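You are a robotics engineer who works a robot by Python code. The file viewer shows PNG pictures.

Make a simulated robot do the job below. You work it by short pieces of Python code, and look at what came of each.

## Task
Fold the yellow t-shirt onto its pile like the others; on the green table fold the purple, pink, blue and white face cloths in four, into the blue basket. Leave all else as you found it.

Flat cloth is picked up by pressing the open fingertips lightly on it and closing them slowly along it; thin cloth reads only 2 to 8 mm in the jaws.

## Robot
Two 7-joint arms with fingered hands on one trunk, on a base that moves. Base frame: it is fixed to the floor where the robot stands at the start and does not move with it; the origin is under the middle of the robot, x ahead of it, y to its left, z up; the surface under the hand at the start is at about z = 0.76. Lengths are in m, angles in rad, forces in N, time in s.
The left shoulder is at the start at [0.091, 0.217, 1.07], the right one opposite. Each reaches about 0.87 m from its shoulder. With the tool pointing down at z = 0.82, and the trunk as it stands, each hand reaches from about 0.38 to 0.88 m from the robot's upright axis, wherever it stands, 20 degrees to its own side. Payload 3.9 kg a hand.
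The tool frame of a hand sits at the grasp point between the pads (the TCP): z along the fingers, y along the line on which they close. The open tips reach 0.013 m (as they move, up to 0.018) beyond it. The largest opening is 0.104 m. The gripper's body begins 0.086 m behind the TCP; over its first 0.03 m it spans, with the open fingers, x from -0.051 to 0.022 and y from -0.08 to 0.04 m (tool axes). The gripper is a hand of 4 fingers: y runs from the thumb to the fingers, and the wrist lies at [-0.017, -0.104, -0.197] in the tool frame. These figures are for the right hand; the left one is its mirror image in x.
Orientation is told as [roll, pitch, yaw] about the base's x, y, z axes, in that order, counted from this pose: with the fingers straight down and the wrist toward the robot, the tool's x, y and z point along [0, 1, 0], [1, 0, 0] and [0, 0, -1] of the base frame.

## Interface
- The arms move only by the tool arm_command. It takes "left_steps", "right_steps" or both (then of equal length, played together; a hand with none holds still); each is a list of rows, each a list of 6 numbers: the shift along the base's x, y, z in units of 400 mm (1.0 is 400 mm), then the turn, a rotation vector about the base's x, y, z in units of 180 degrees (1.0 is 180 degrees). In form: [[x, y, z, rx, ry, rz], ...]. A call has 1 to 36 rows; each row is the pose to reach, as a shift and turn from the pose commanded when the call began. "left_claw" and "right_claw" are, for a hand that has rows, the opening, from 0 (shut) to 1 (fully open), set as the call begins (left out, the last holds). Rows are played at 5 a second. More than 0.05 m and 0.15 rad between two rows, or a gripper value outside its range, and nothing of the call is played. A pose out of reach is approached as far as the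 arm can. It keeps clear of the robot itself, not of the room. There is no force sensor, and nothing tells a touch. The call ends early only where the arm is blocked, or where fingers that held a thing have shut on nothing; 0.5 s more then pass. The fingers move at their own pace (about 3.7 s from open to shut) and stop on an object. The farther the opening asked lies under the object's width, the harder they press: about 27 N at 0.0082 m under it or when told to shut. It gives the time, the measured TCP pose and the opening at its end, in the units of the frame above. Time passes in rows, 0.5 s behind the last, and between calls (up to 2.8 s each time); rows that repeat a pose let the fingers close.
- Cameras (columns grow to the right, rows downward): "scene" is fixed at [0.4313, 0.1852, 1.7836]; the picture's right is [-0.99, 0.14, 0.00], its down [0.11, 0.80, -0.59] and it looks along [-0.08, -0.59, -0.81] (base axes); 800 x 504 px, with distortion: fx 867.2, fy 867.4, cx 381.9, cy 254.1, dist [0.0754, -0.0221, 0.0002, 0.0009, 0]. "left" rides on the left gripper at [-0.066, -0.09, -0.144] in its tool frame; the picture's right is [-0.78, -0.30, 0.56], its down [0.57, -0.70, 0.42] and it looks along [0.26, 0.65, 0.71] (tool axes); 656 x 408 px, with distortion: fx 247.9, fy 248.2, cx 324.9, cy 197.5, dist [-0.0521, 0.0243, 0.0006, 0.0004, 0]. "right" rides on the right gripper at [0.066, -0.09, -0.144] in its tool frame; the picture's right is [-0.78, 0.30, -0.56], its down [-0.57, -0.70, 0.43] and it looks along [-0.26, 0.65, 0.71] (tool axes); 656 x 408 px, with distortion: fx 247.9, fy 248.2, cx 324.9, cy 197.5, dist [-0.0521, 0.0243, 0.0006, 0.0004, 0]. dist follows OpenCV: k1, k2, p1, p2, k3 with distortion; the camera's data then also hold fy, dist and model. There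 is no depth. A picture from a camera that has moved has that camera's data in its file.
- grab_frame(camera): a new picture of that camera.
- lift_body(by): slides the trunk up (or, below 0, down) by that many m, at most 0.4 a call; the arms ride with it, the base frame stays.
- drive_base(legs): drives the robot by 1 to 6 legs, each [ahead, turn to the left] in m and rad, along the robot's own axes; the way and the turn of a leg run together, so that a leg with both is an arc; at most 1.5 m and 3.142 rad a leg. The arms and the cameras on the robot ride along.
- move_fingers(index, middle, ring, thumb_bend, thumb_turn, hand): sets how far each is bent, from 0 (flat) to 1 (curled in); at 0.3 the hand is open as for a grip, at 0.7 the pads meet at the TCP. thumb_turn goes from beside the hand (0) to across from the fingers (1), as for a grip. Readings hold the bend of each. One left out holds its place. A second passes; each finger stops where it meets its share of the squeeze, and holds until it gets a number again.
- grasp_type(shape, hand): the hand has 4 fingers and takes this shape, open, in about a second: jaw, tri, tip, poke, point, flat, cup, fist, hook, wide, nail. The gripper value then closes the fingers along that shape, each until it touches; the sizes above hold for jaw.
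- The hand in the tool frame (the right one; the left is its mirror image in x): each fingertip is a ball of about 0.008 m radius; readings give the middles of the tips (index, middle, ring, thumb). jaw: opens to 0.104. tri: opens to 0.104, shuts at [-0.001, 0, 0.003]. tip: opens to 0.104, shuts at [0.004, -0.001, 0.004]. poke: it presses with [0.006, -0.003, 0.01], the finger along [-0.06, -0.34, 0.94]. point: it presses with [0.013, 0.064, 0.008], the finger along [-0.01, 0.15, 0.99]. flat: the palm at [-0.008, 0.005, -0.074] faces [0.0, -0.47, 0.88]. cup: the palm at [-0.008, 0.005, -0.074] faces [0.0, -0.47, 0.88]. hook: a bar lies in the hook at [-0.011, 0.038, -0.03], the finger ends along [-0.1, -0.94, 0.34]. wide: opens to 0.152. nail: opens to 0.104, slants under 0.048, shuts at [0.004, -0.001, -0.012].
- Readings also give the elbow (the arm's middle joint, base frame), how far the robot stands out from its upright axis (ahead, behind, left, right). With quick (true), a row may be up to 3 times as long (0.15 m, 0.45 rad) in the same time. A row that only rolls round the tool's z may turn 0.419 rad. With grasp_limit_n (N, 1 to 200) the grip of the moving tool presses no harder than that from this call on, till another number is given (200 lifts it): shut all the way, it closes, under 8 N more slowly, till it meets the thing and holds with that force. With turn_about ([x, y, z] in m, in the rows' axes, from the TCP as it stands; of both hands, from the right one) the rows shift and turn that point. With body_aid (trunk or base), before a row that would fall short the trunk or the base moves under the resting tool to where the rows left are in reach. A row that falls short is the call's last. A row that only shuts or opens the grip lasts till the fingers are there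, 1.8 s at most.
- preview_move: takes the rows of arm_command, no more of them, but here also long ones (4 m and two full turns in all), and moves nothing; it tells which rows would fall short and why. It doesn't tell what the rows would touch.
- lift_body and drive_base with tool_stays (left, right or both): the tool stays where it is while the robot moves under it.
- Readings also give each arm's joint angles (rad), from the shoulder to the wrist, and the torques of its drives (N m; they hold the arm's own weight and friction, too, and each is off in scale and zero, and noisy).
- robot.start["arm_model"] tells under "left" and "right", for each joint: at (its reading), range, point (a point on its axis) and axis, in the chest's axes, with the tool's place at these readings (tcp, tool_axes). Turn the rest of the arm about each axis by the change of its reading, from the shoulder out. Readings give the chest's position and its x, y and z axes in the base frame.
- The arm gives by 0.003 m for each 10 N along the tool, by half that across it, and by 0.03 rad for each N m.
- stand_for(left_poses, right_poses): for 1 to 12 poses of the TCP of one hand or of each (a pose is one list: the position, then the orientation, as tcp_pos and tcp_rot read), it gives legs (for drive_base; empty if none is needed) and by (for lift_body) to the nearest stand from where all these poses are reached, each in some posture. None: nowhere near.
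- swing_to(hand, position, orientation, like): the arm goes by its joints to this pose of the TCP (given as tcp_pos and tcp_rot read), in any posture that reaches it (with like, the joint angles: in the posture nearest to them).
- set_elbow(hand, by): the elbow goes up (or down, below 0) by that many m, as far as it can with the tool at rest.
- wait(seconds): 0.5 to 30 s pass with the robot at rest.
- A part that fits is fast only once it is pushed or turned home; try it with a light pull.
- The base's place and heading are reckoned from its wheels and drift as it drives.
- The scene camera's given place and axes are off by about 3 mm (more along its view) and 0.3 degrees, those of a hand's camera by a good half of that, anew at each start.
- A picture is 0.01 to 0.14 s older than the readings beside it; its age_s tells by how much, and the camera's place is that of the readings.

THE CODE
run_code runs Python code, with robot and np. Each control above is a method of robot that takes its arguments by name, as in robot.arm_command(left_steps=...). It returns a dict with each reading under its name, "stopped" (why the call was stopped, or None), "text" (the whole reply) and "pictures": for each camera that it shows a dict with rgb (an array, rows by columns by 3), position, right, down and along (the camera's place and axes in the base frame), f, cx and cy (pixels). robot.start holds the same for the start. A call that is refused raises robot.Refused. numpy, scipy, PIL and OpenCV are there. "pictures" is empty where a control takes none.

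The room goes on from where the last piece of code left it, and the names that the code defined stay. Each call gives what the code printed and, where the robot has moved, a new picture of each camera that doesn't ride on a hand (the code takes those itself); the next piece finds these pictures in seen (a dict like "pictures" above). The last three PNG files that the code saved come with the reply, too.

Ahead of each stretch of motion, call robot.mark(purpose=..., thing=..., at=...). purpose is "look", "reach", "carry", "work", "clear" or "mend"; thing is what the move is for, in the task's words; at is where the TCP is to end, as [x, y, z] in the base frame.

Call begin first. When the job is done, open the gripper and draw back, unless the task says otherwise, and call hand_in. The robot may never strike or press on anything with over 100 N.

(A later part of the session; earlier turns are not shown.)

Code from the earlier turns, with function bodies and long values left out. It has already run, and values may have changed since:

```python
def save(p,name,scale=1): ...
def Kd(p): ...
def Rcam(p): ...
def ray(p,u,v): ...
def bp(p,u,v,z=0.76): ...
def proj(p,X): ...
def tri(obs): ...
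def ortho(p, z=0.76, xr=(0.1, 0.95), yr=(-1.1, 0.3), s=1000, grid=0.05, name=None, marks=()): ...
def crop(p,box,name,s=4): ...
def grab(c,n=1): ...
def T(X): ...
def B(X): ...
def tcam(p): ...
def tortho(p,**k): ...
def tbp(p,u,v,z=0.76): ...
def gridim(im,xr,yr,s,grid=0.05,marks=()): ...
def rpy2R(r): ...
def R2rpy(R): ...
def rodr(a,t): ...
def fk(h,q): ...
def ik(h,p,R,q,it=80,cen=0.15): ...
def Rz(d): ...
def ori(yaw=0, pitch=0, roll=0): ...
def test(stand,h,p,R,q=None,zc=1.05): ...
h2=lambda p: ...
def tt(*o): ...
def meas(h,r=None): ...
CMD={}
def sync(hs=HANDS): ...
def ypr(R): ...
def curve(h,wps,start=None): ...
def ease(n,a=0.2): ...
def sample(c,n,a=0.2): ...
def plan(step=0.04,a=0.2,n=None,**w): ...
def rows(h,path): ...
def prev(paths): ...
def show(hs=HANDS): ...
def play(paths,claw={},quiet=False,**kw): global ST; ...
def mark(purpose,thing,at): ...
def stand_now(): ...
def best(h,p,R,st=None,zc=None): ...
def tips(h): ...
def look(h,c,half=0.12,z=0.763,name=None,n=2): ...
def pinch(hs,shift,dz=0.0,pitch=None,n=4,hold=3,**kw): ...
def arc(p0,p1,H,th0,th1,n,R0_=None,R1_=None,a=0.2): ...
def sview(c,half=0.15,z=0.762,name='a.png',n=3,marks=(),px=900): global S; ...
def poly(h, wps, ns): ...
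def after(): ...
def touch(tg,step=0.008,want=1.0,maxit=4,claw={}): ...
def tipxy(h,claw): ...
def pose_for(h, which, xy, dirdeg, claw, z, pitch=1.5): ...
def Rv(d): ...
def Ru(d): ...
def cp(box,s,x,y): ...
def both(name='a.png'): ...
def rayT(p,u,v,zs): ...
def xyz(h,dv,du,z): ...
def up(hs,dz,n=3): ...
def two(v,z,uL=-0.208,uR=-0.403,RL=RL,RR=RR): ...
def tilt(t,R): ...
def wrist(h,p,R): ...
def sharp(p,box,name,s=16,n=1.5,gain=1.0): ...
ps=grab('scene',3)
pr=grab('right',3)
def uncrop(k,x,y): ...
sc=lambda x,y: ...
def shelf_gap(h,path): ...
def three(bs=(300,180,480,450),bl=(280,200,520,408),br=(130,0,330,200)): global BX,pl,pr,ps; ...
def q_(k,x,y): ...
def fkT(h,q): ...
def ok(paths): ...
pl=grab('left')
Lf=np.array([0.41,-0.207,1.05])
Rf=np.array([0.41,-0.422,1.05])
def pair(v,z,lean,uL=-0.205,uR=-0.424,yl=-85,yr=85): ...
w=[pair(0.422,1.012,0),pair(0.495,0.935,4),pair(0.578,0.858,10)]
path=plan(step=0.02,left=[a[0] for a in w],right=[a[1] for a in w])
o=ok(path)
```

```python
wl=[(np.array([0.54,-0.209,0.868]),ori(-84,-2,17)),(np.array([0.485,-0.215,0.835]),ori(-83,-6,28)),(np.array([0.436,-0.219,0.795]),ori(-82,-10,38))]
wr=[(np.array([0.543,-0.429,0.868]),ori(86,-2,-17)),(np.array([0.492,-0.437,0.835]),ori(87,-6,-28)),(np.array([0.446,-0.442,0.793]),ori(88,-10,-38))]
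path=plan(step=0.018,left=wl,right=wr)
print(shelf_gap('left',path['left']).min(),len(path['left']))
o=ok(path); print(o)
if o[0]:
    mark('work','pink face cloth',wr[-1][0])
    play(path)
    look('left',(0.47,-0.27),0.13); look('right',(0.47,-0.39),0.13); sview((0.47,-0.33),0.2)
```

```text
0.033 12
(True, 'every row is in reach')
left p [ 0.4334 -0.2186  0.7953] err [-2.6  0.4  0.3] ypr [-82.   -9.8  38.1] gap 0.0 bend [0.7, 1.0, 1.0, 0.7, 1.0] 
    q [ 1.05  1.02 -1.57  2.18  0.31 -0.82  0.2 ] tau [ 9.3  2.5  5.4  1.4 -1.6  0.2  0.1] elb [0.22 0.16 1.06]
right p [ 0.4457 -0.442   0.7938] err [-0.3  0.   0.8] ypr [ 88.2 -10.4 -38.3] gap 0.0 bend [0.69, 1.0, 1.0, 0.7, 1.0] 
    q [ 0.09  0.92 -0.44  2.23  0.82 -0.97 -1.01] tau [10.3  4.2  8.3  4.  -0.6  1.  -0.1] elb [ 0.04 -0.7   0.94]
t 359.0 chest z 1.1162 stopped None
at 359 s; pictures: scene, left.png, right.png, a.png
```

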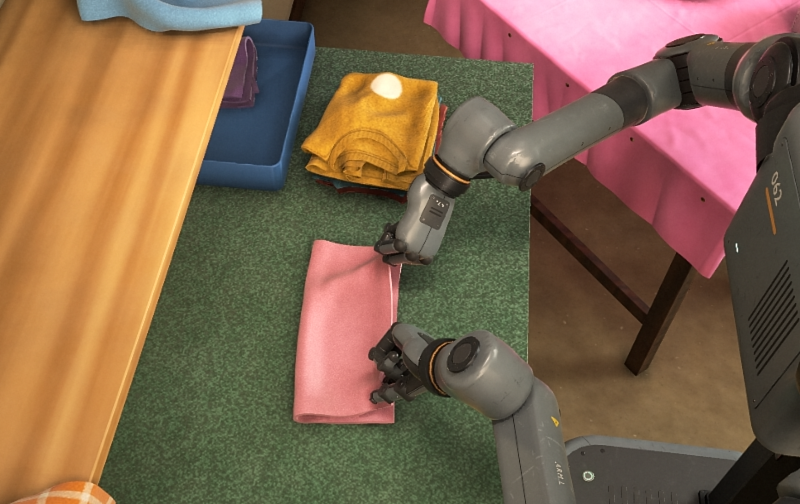

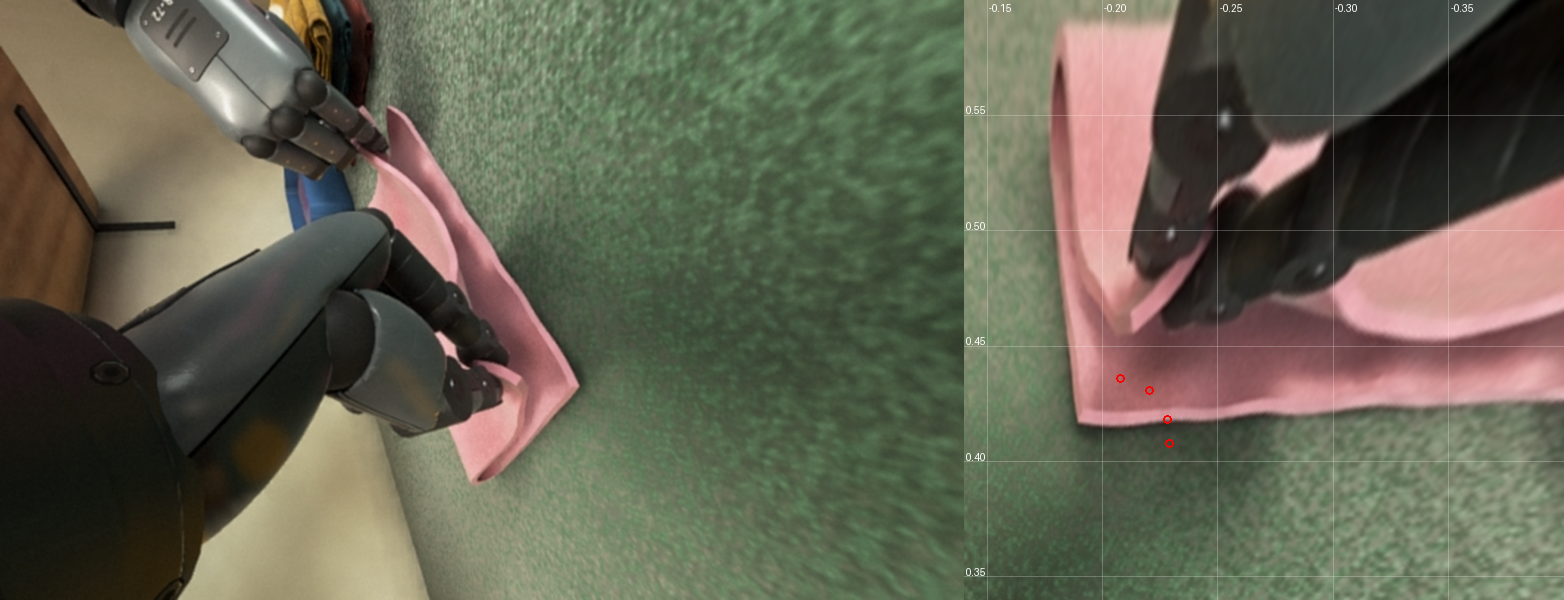

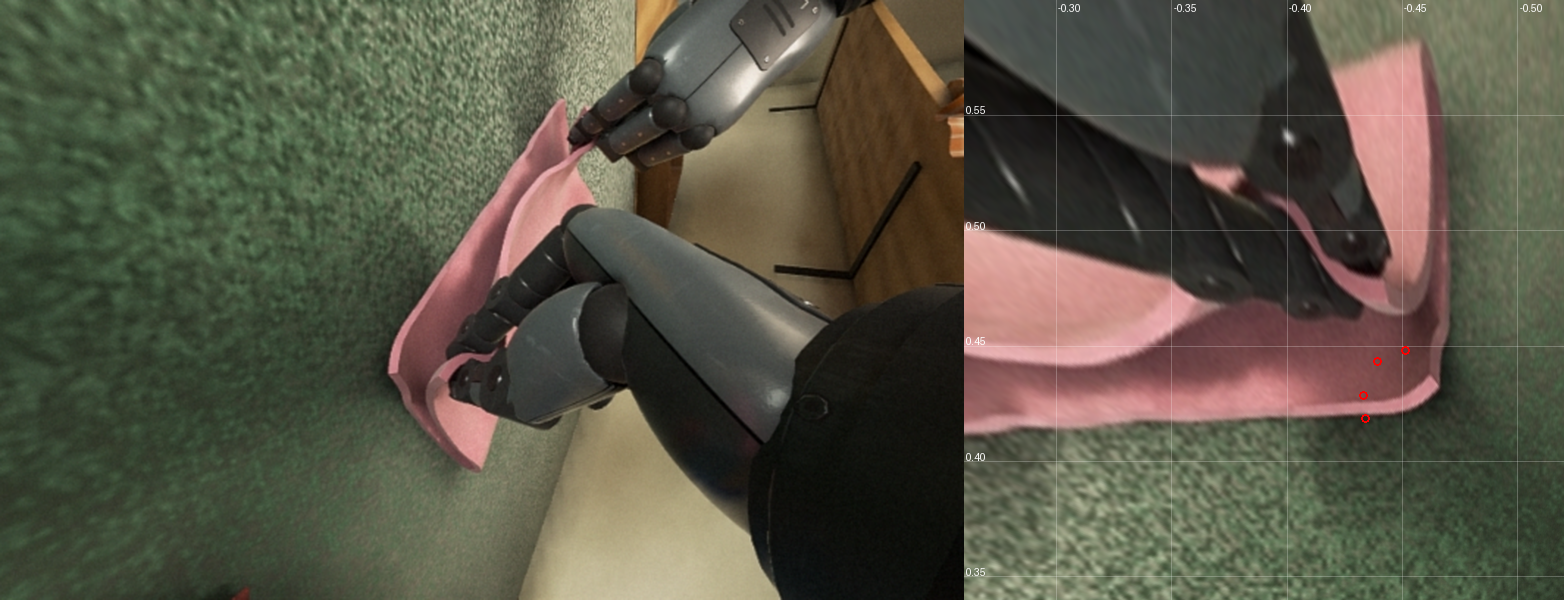

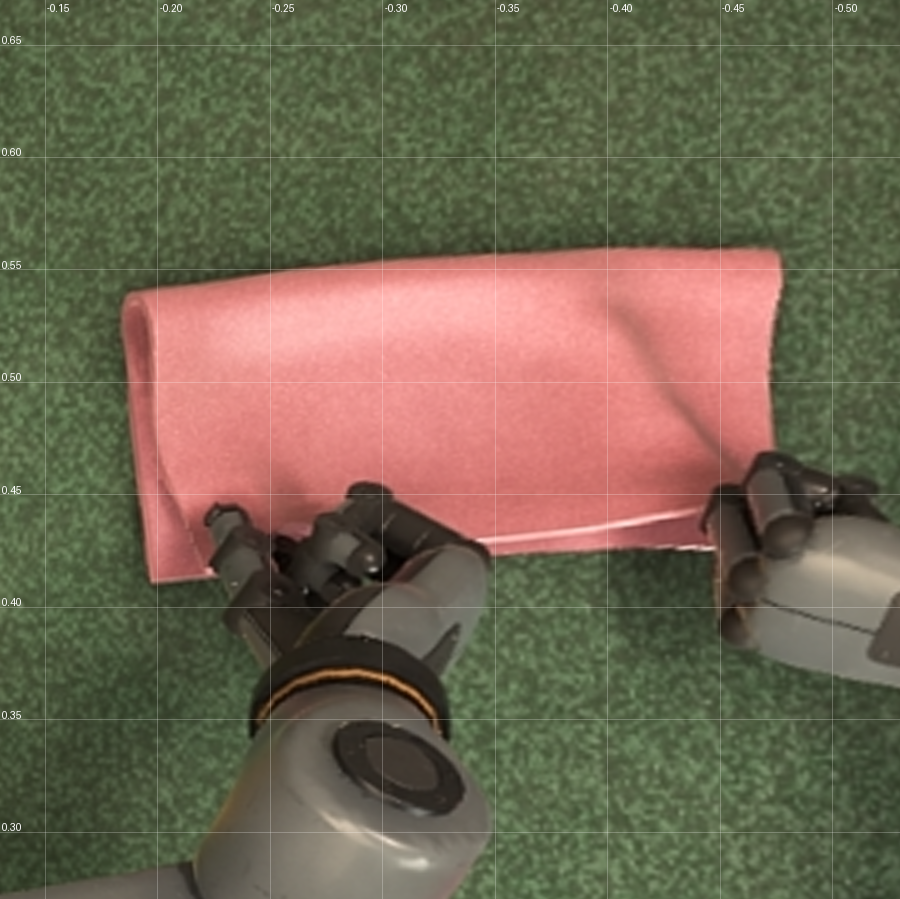

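```python
pL,pR=CMD['left'][0],CMD['right'][0]
path={'left':poly('left',[(pL+[-0.002,0.009,-0.003],),(pL+[-0.022,0.016,-0.003],),(pL+[-0.045,0.022,0.008],)],[3,3,2]),
      'right':poly('right',[(pR+[-0.002,-0.009,-0.003],),(pR+[-0.022,-0.016,-0.003],),(pR+[-0.045,-0.022,0.008],)],[3,3,2])}
o=ok(path); print(o)
if o[0]:
    mark('clear','pink face cloth',path['right'][-1][0])
    play(path,claw={'left':0.25,'right':0.25})
    both(); sview((0.47,-0.33),0.2,name='b.png')
```

```text
(True, 'every row is in reach')
left p [ 0.3891 -0.1961  0.8038] err [-1.9  0.9  0.8] ypr [-82.1  -9.9  38.2] gap 0.0276 bend [0.6, 0.93, 0.95, 0.6, 1.0] 
    q [ 0.98  1.14 -1.57  2.35  0.22 -0.87  0.22] tau [ 8.   2.5  5.2  2.5 -1.4  0.3  0.1] elb [0.19 0.19 1.07]
right p [ 0.4007 -0.4636  0.8018] err [-0.3  0.4  0.8] ypr [ 88.2 -10.3 -38.2] gap 0.0293 bend [0.6, 0.93, 0.95, 0.59, 1.0] 
    q [-0.1   1.03 -0.33  2.38  0.86 -0.93 -1.01] tau [ 7.9  4.   7.7  4.1 -0.6  0.8 -0.1] elb [-0.01 -0.72  0.96]
t 361.1 chest z 1.1161 stopped None
at 361 s; pictures: scene, a.png, b.png
```

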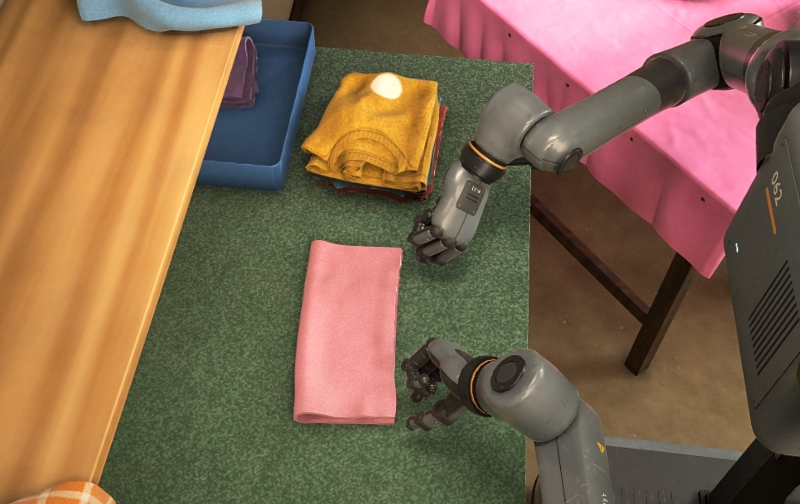

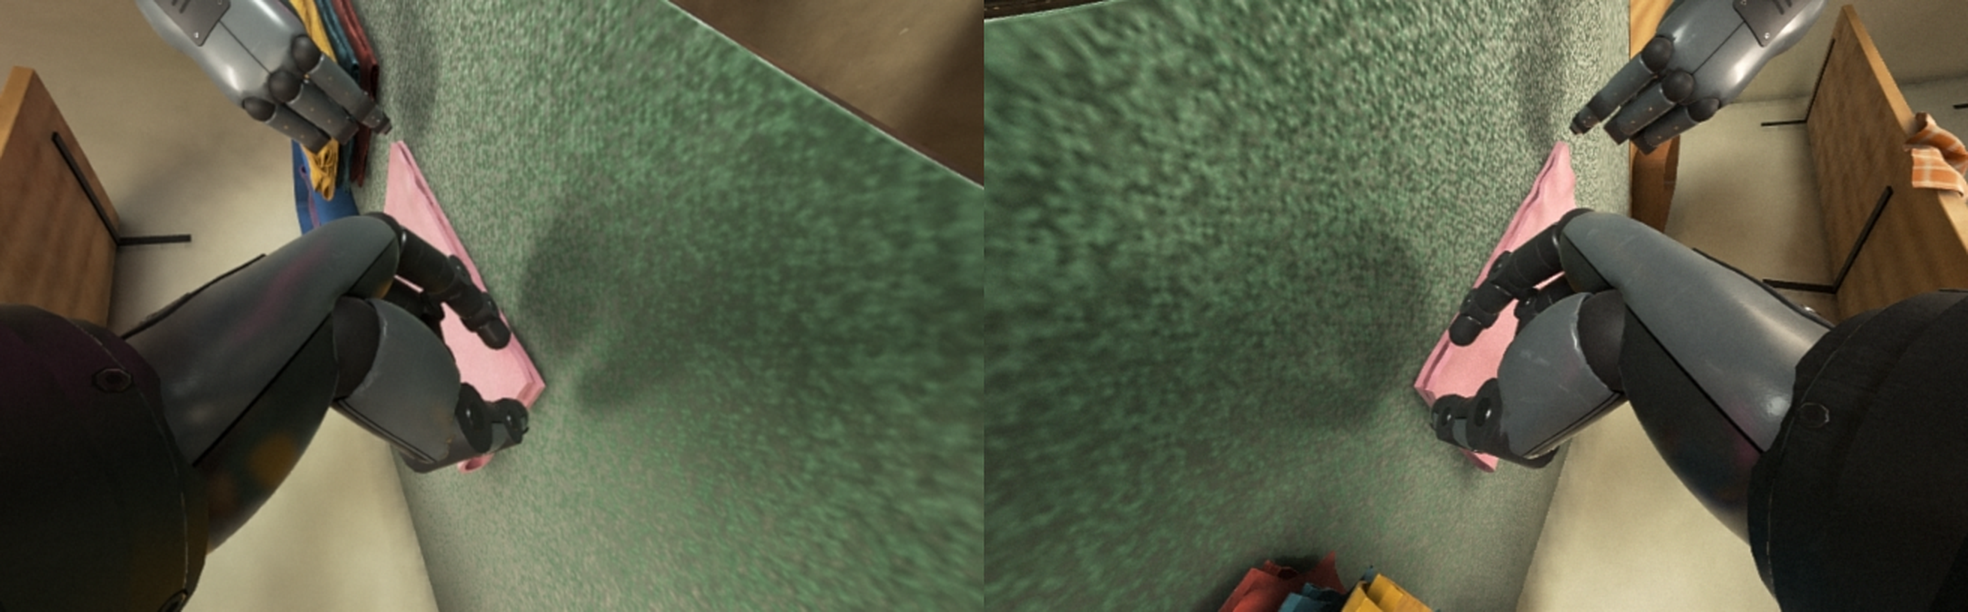

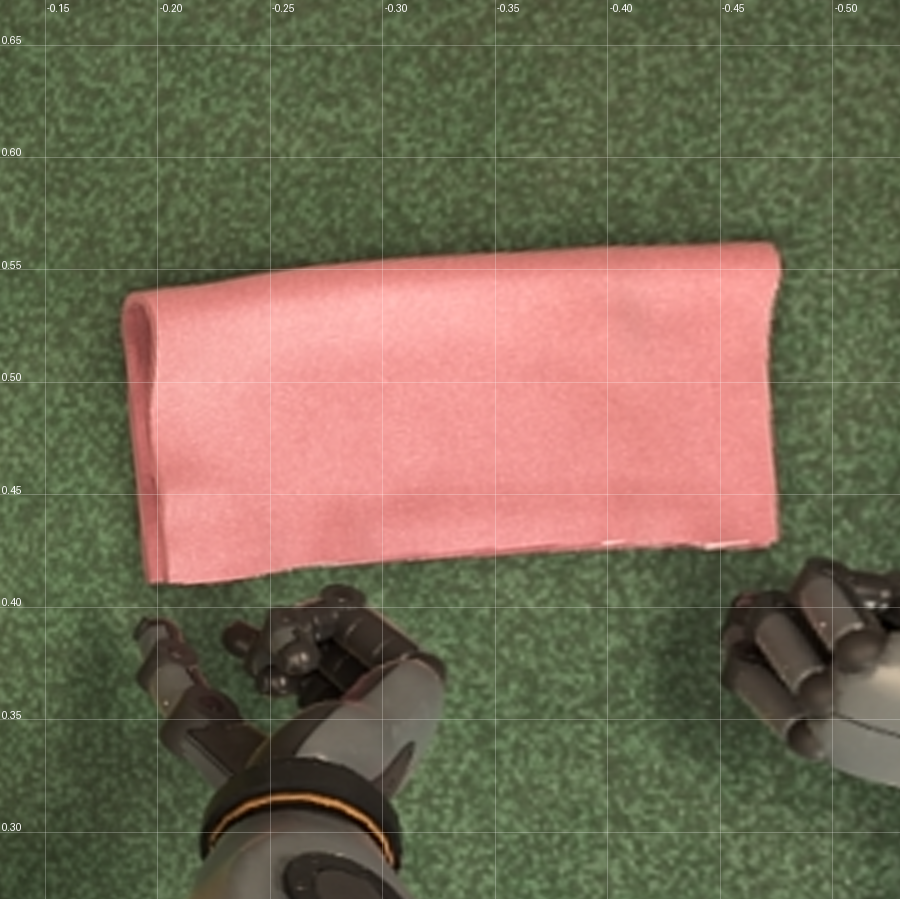

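```python
pg,Rg=pose_for('left','thumb',(0.474,-0.172),-86,0.42,0.803,pitch=5)
path=plan(step=0.03,left=[(np.array([0.425,-0.196,0.825]),ori(-80,-3,22)),(pg,Rg)],right=[(np.array([0.36,-0.50,0.845]),ori(80,-5,-25)),(np.array([0.345,-0.60,0.885]),ori(72,0,-8))])
o=ok(path); print(o)
if o[0]:
    mark('reach','pink face cloth',pg)
    play(path,claw={'left':0.42,'right':0.41})
    look('left',(0.475,-0.22),0.1)
```

```text
(True, 'every row is in reach')
left p [ 0.4788 -0.2005  0.803 ] err [-2.   0.2  0. ] ypr [-77.1   5.    0. ] gap 0.0434 bend [0.54, 0.93, 0.95, 0.54, 1.0] 
    q [ 1.24  1.04 -1.44  1.82  1.82 -0.6  -0.52] tau [12.3  4.   6.3  0.4 -0.9  1.   0.2] elb [0.23 0.15 1.11]
right p [ 0.3455 -0.5995  0.8859] err [0.5 0.5 0.9] ypr [72.3 -0.1 -8.2] gap 0.0437 bend [0.54, 0.93, 0.95, 0.53, 1.0] 
    q [-0.25  1.13  0.38  2.22  1.7  -1.39 -0.9 ] tau [ 6.8  7.4  9.6  1.5 -0.2  0.6 -0.1] elb [-0.04 -0.74  1.  ]
t 363.5 chest z 1.1152 stopped None
at 363 s; pictures: scene, left.png
```

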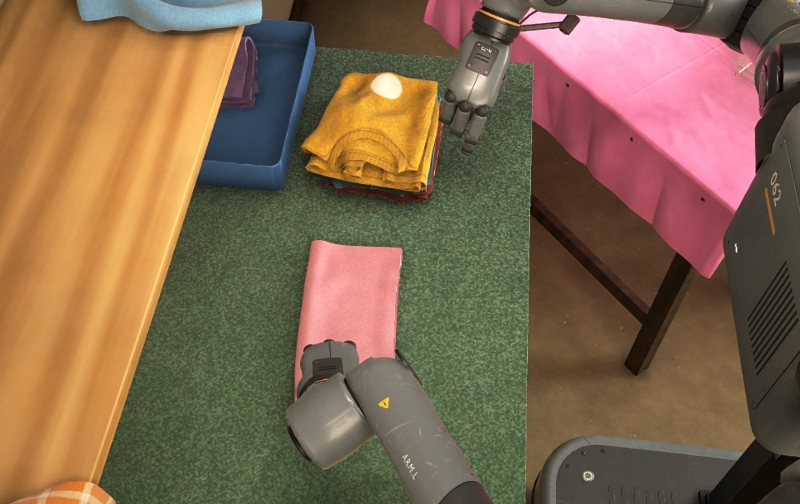

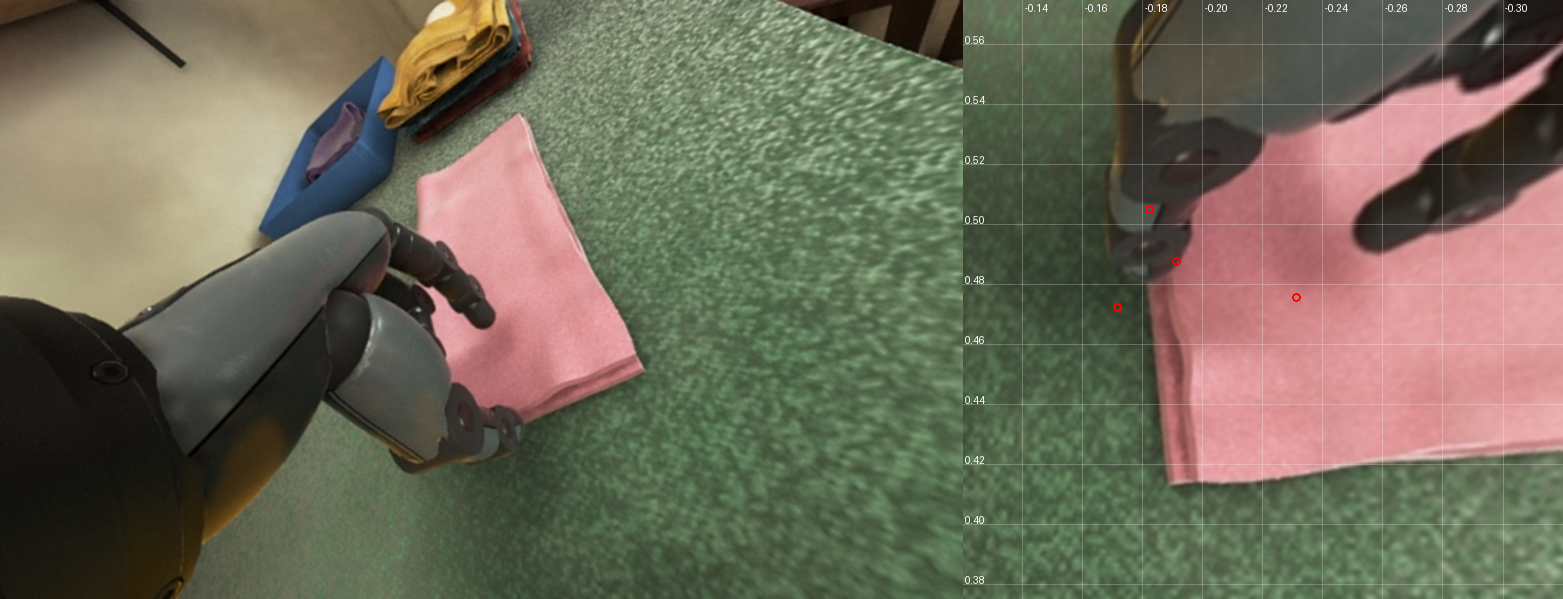

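```python
pg,Rg=pose_for('left','thumb',(0.476,-0.1725),-86,0.42,0.7775,pitch=7)
mark('reach','pink face cloth',pg)
touch({'left':(pg,Rg)},want=1.0)
pinch(['left'],0.014,dz=0.0,pitch=5,n=5,hold=4,grasp_limit_n=10)
look('left',(0.475,-0.22),0.1,n=1); print(tips('left'))
```

```text
z {'left': (np.float64(0.7775), np.float64(0.3))}
  z {'left': (np.float64(0.775), np.float64(2.0))}
left p [ 0.4813 -0.2004  0.777 ] err [-1.3  0.6  2. ] ypr [-76.8   7.2  -0.2] gap 0.0434 bend [0.54, 0.93, 0.95, 0.54, 1.0] 
    q [ 1.18  1.01 -1.44  1.77  1.86 -0.55 -0.61] tau [10.4  3.3  5.6 -0.  -0.8  0.7  0.1] elb [0.23 0.15 1.1 ]
t 365.1 chest z 1.1173 stopped None
left p [ 0.4842 -0.2149  0.7773] err [-1.6 -0.3  2.3] ypr [-76.8   5.3   0.1] gap 0.0014 bend [0.65, 0.93, 0.95, 0.7, 1.0] 
    q [ 1.22  0.96 -1.47  1.75  1.79 -0.55 -0.52] tau [11.5  3.6  5.5  0.4 -0.7  0.5  0. ] elb [0.24 0.14 1.1 ]
t 367.4 chest z 1.1172 stopped None
[[ 0.48   -0.2296  0.7744]
 [ 0.493  -0.2053  0.8234]
 [ 0.5103 -0.1961  0.8308]
 [ 0.4836 -0.2066  0.7727]]
at 367 s; pictures: scene, left.png
```

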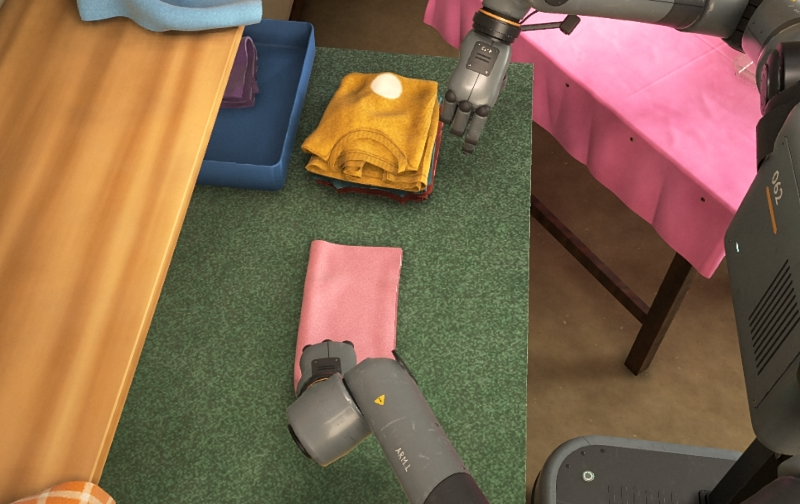

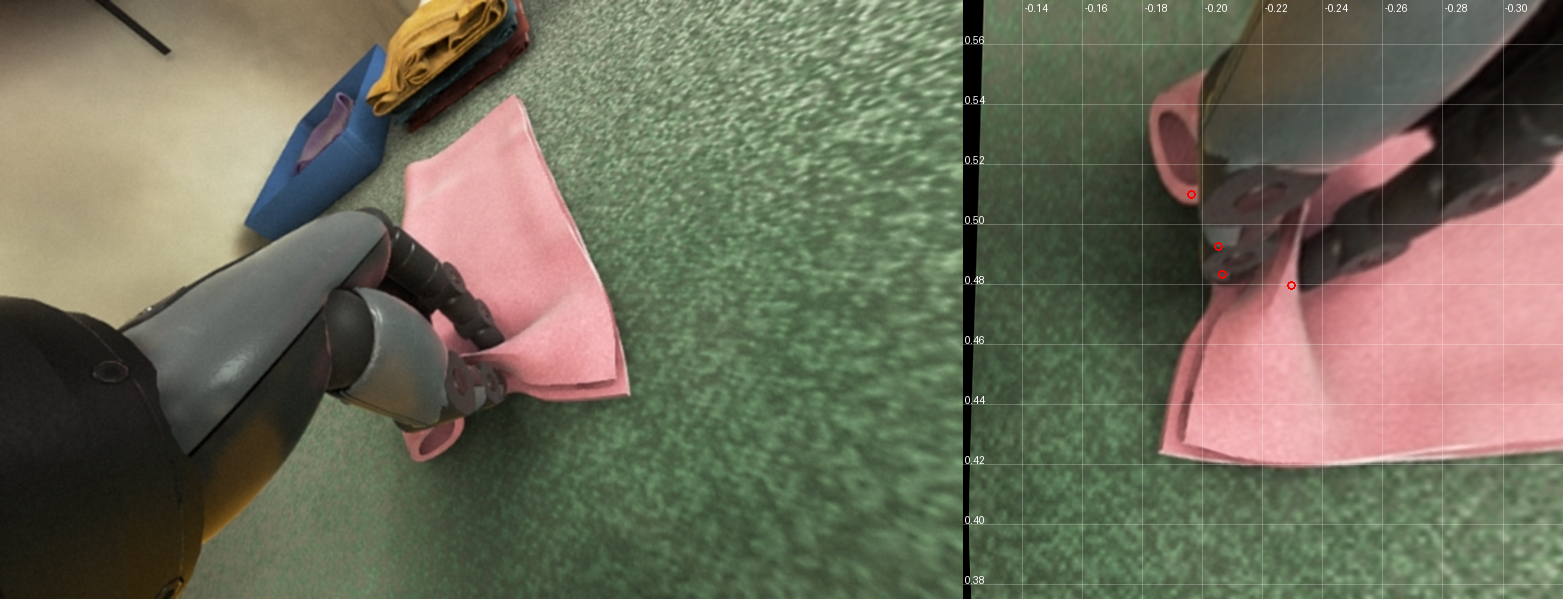

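```python
p0,R0_=CMD['left']; Rk=ori(-76.8,3,0)
pl_=poly('left',[(p0+[0,-0.004,0.008],Rk)],[2])
sav=CMD['left']; CMD['left']=pl_[-1]
pl_+=plan(step=0.018,left=[(np.array([0.489,-0.265,0.828]),Rk),(np.array([0.492,-0.315,0.856]),Rk),(np.array([0.495,-0.365,0.838]),Rk),(np.array([0.497,-0.408,0.803]),Rk)])['left']; CMD['left']=sav
path={'left':pl_}; o=ok(path); print(o)
if o[0]:
    mark('work','pink face cloth',pl_[-1][0])
    play(path)
    look('left',(0.49,-0.40),0.1); p=grab('right',2); crop(p,(260,80,460,240),'right.png',5)
```

```text
(True, 'every row is in reach')
left p [ 0.4949 -0.4072  0.8029] err [-2.1  0.8 -0.1] ypr [-76.7   3.    0.1] gap 0.0024 bend [0.67, 1.0, 1.0, 0.7, 1.0] 
    q [ 1.44  0.44 -1.55  1.42  1.62 -0.57 -0.14] tau [13.4  3.6  6.1 -0.7 -1.1  1.1  0. ] elb [ 0.3  -0.01  1.1 ]
t 371.4 chest z 1.1171 stopped None
at 372 s; pictures: scene, left.png, right.png
```

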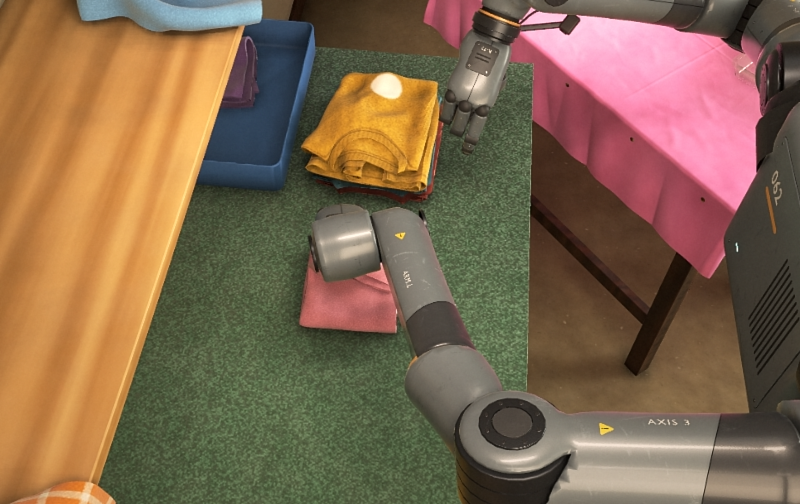

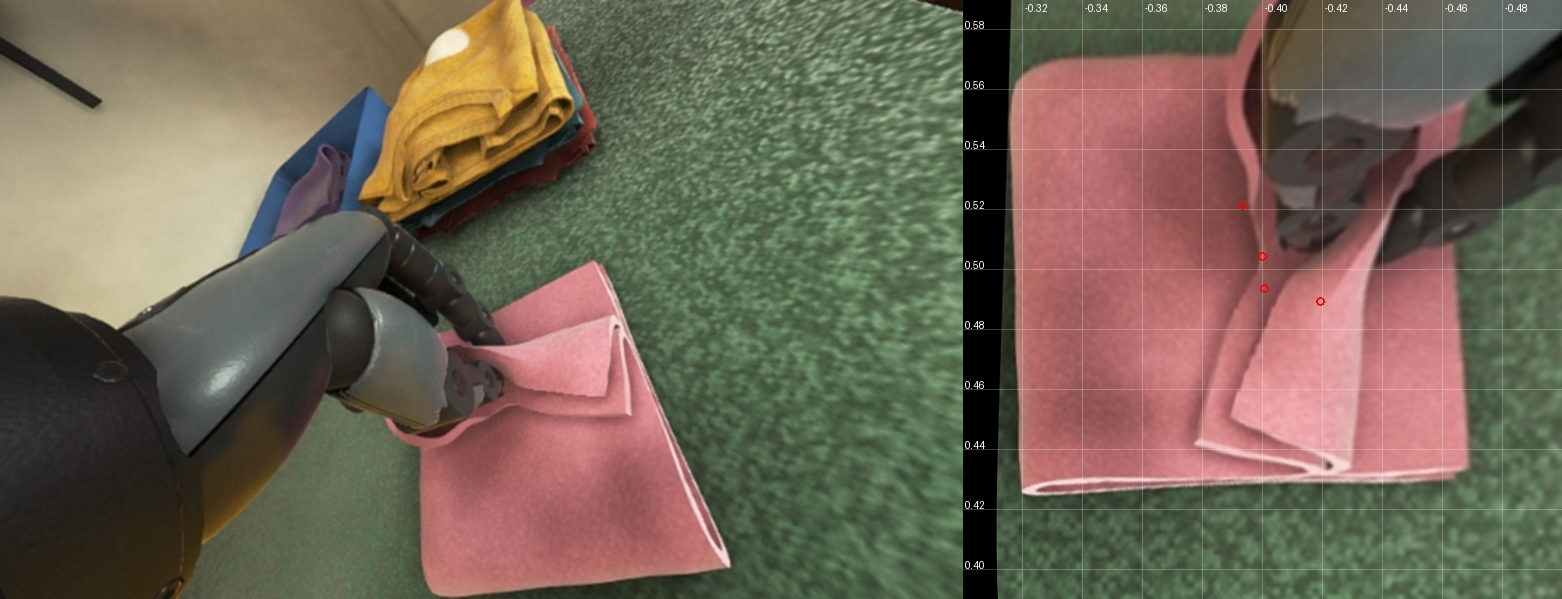

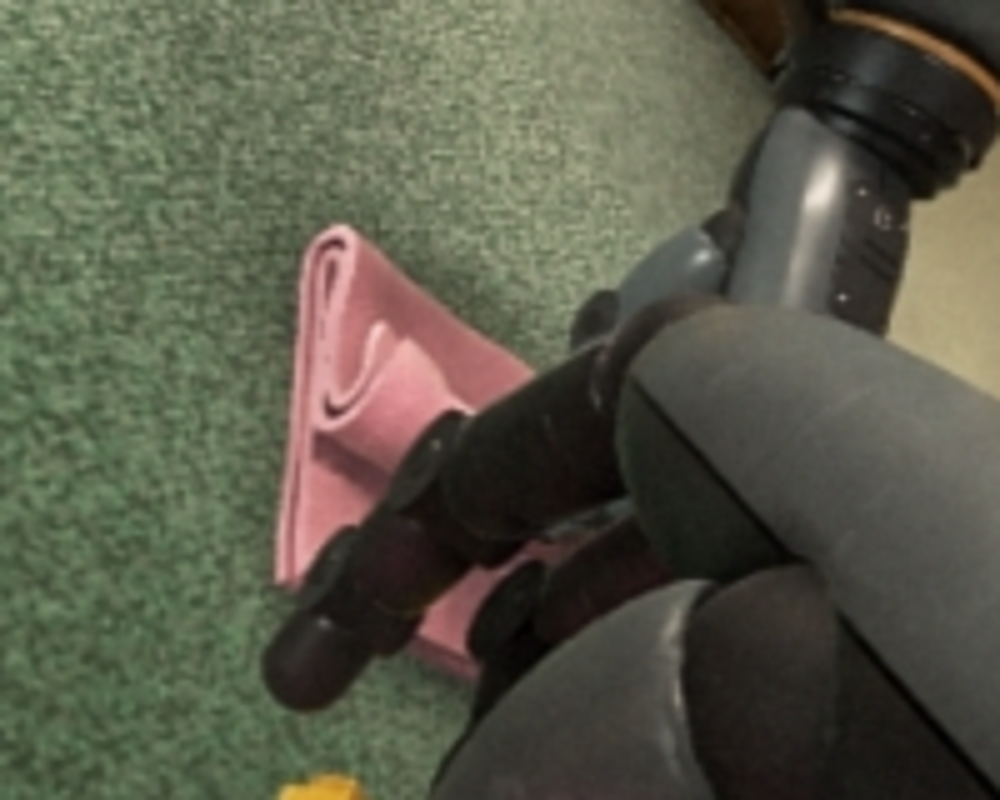

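```python
pg,Rg=pose_for('left','thumb',(0.492,-0.362),-86,0.42,0.806,pitch=16); print(pg)
path={'left':poly('left',[(pg,Rg)],[7])}
mark('work','pink face cloth',pg)
play(path,claw={'left':0.42}); print(tips('left'))
look('left',(0.49,-0.40),0.1); p=grab('right',2); crop(p,(260,80,460,240),'right.png',5)
```

```text
[ 0.4984 -0.3891  0.806 ]
left p [ 0.4966 -0.3884  0.8061] err [-1.7  0.8  0.1] ypr [-76.7  16.1  -0.1] gap 0.0425 bend [0.54, 0.93, 0.95, 0.54, 1.0] 
    q [ 1.3   0.6  -1.48  1.55  1.63 -0.38 -0.27] tau [13.2  3.   6.8 -0.  -1.   1.4  0. ] elb [0.29 0.04 1.08]
t 373.4 chest z 1.1171 stopped None
[[ 0.4942 -0.4182  0.809 ]
 [ 0.5036 -0.3712  0.8498]
 [ 0.5211 -0.36    0.8561]
 [ 0.4902 -0.36    0.7942]]
at 373 s; pictures: scene, left.png, right.png
```

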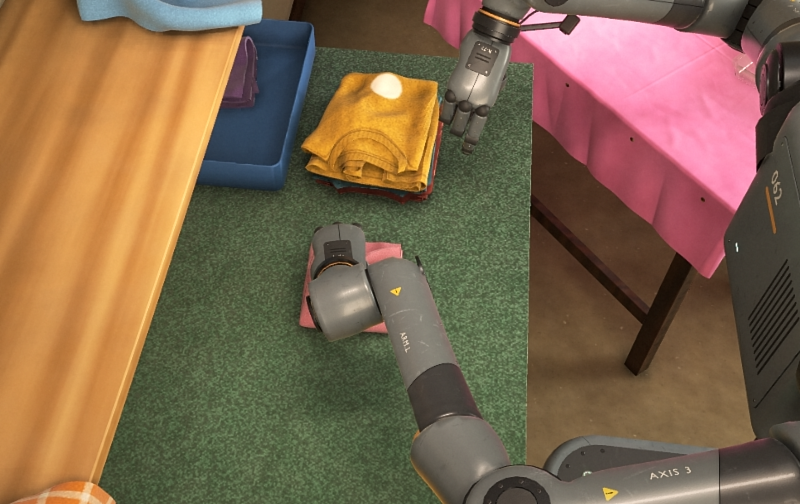

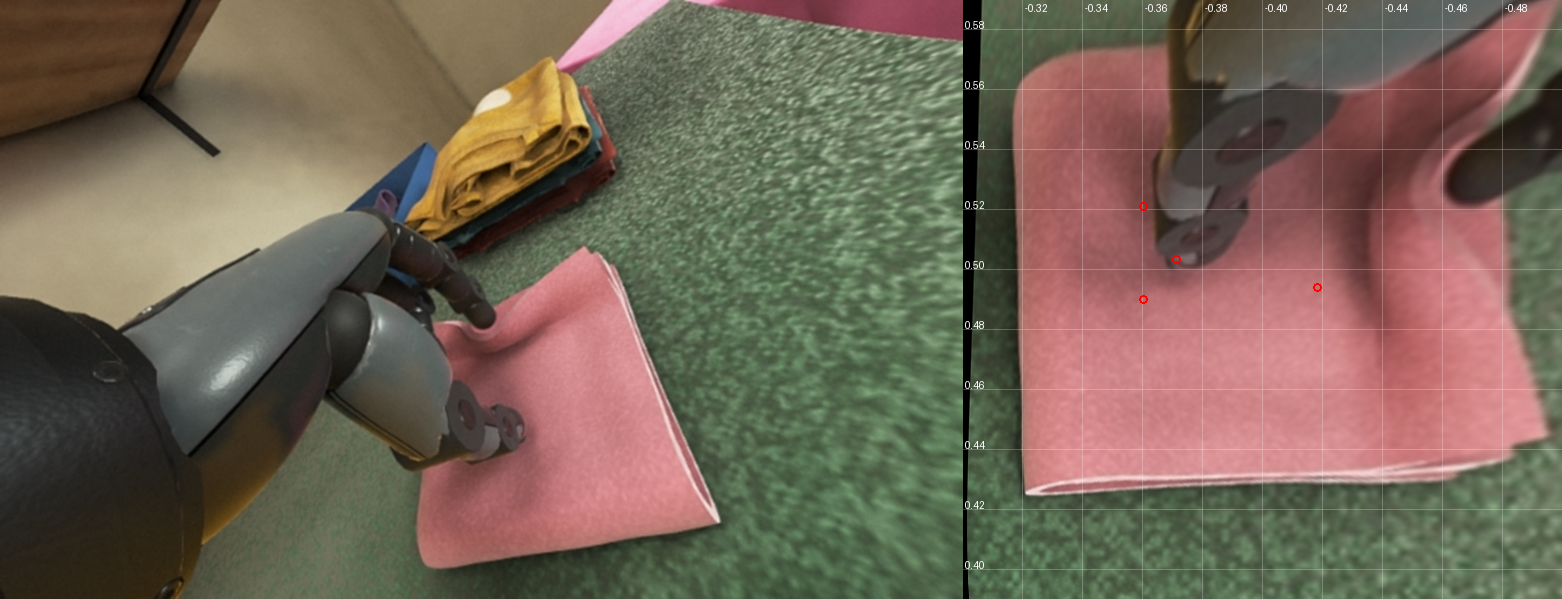

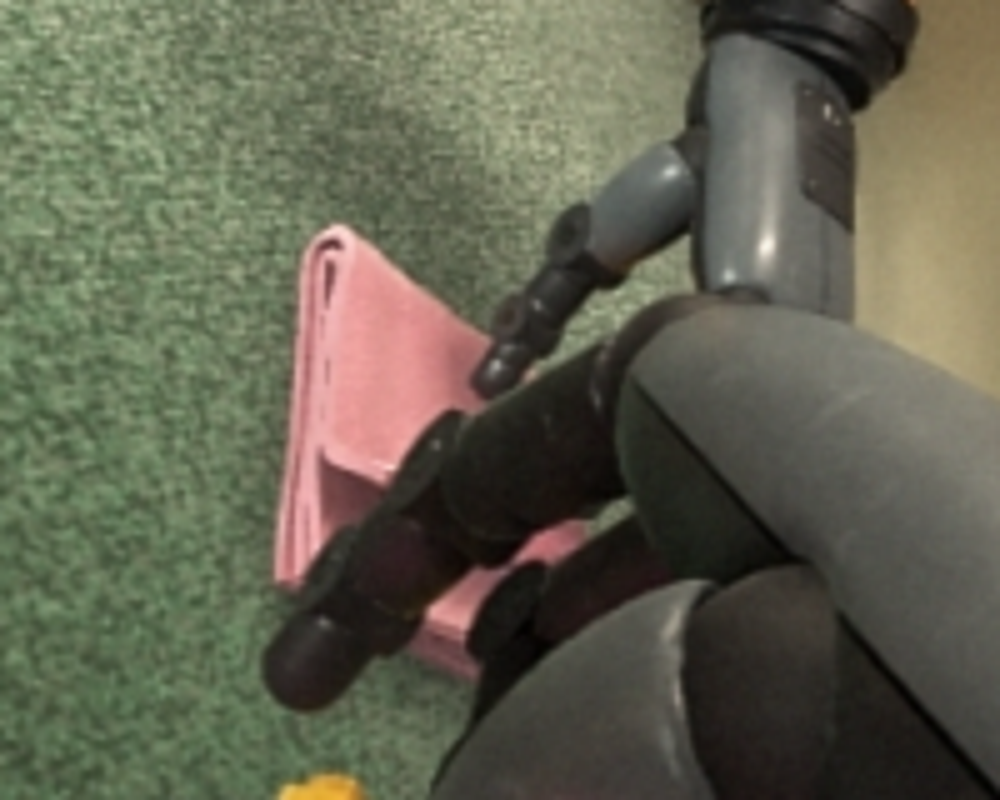

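```python
p0,R0_=CMD['left']
path=plan(step=0.035,left=[(p0+[0,-0.022,0.022],R0_),(p0+[-0.005,-0.02,0.065],R0_),(np.array([0.46,-0.27,0.90]),ori(-68,14,0)),(np.array([0.42,-0.10,0.895]),ori(-58,12,-5))])
o=ok(path); print(o,shelf_gap('left',path['left']).min())
if o[0]:
    mark('clear','pink face cloth',path['left'][-1][0])
    play(path)
    sview((0.49,-0.40),0.12); p=grab('right',3); crop(p,(260,80,460,240),'right.png',5); p=grab('left',3); save(p,'left.png',2)
```

```text
(True, 'every row is in reach') 0.105
left p [ 0.4178 -0.0992  0.8957] err [-2.2  0.8  0.7] ypr [-58.   12.2  -5. ] gap 0.0425 bend [0.54, 0.93, 0.95, 0.55, 1.0] 
    q [ 1.27  1.63 -1.43  2.27  1.98 -0.44 -0.36] tau [ 8.   3.1  6.4 -0.9 -0.9  0.9  0.2] elb [0.1  0.24 1.19]
t 376.7 chest z 1.1145 stopped None
at 377 s; pictures: scene, a.png, right.png, left.png
```

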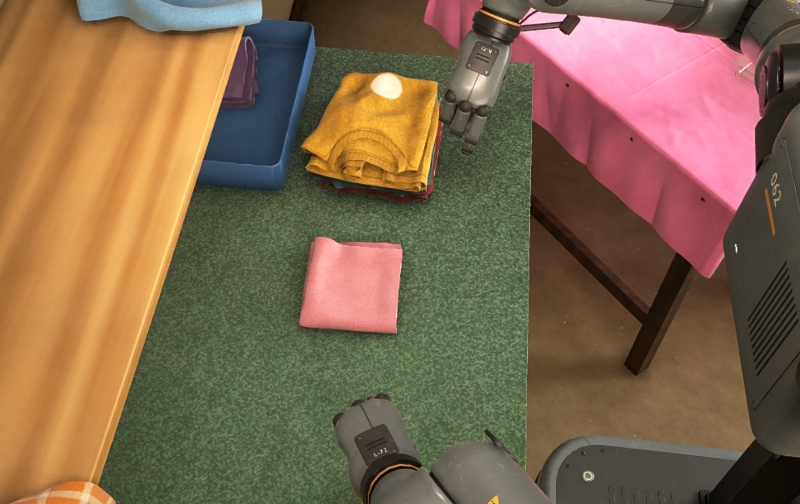

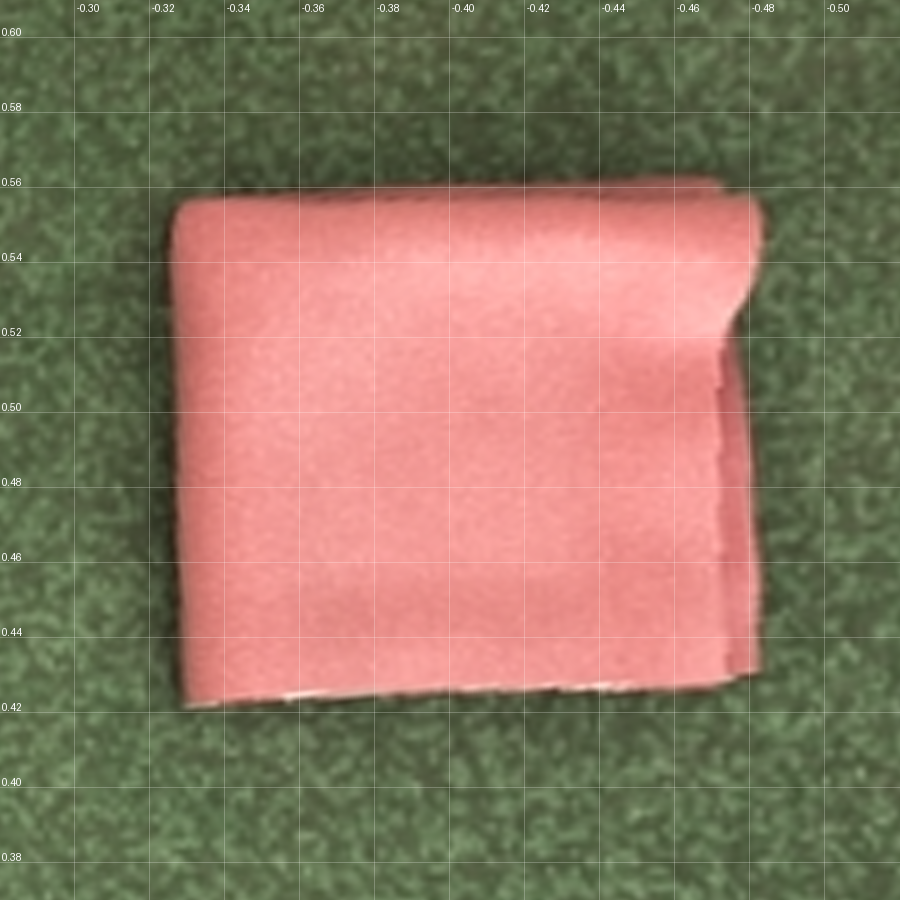

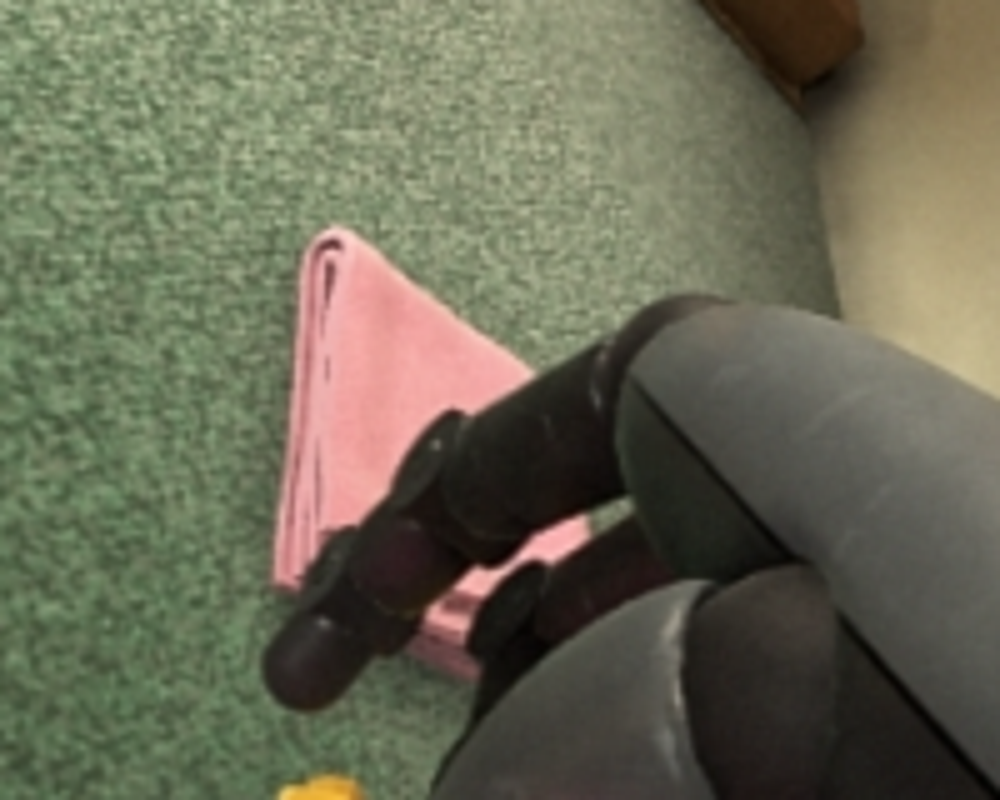

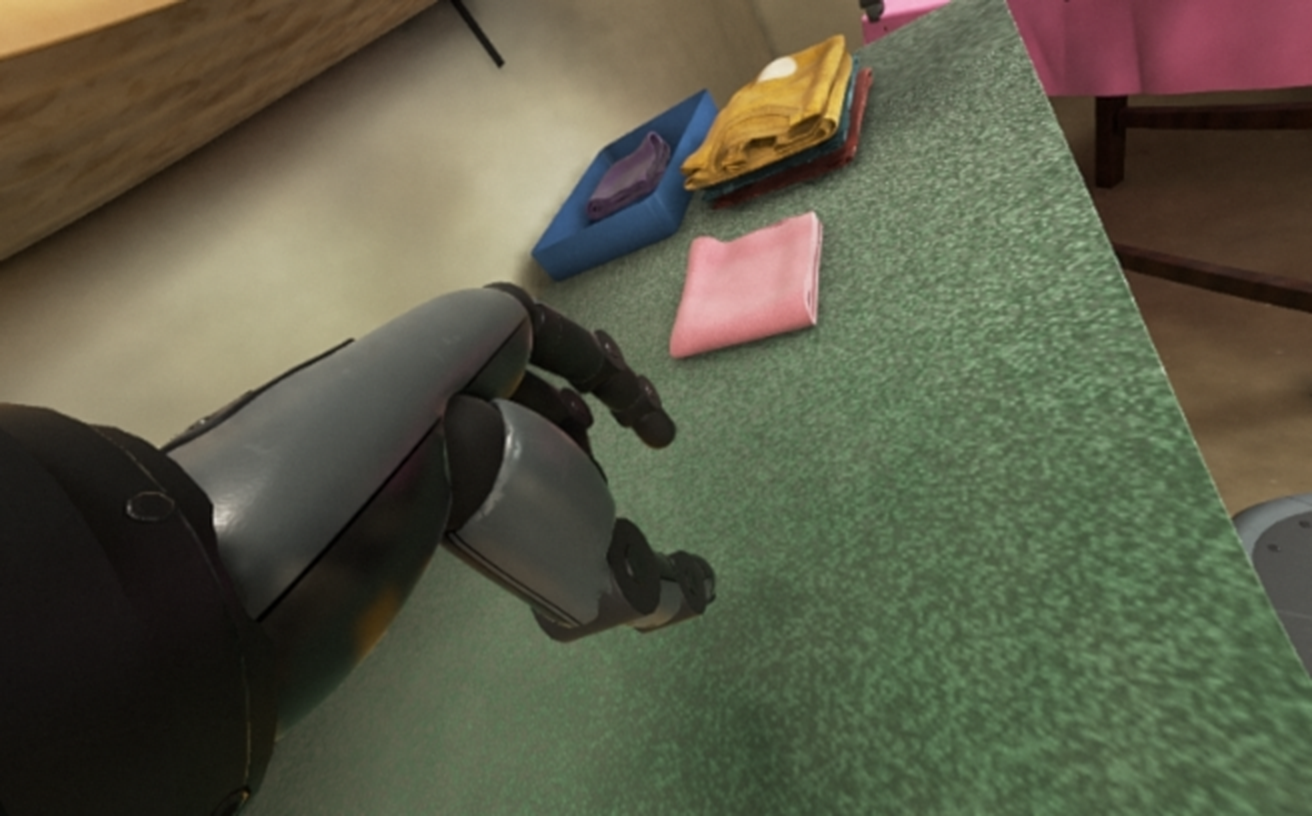

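```python
pg,Rg=pose_for('right','index',(0.490,-0.311),90,0.44,0.812,pitch=-8); print(pg,ypr(Rg))
path=plan(step=0.04,right=[(np.array([0.43,-0.43,0.875]),ori(77,-4,-3)),(pg,Rg)])
o=ok(path); print(o)
if o[0]:
    mark('reach','pink face cloth',pg)
    play(path,claw={'right':0.44})
    look('right',(0.49,-0.36),0.1,z=0.77)
```

```text
[ 0.4949 -0.3412  0.812 ] [81.1136 -8.      0.    ]
(True, 'every row is in reach')
right p [ 0.4946 -0.3402  0.8122] err [-0.3  0.9  0.2] ypr [81.4 -8.3 -0.2] gap 0.0461 bend [0.53, 0.93, 0.95, 0.52, 1.0] 
    q [ 0.78  0.7  -0.71  1.68  1.31 -1.37 -0.57] tau [16.9  3.4 10.2  3.4 -0.4  0.7 -0.1] elb [ 0.21 -0.62  0.98]
t 379.2 chest z 1.1145 stopped None
at 379 s; pictures: scene, right.png
```

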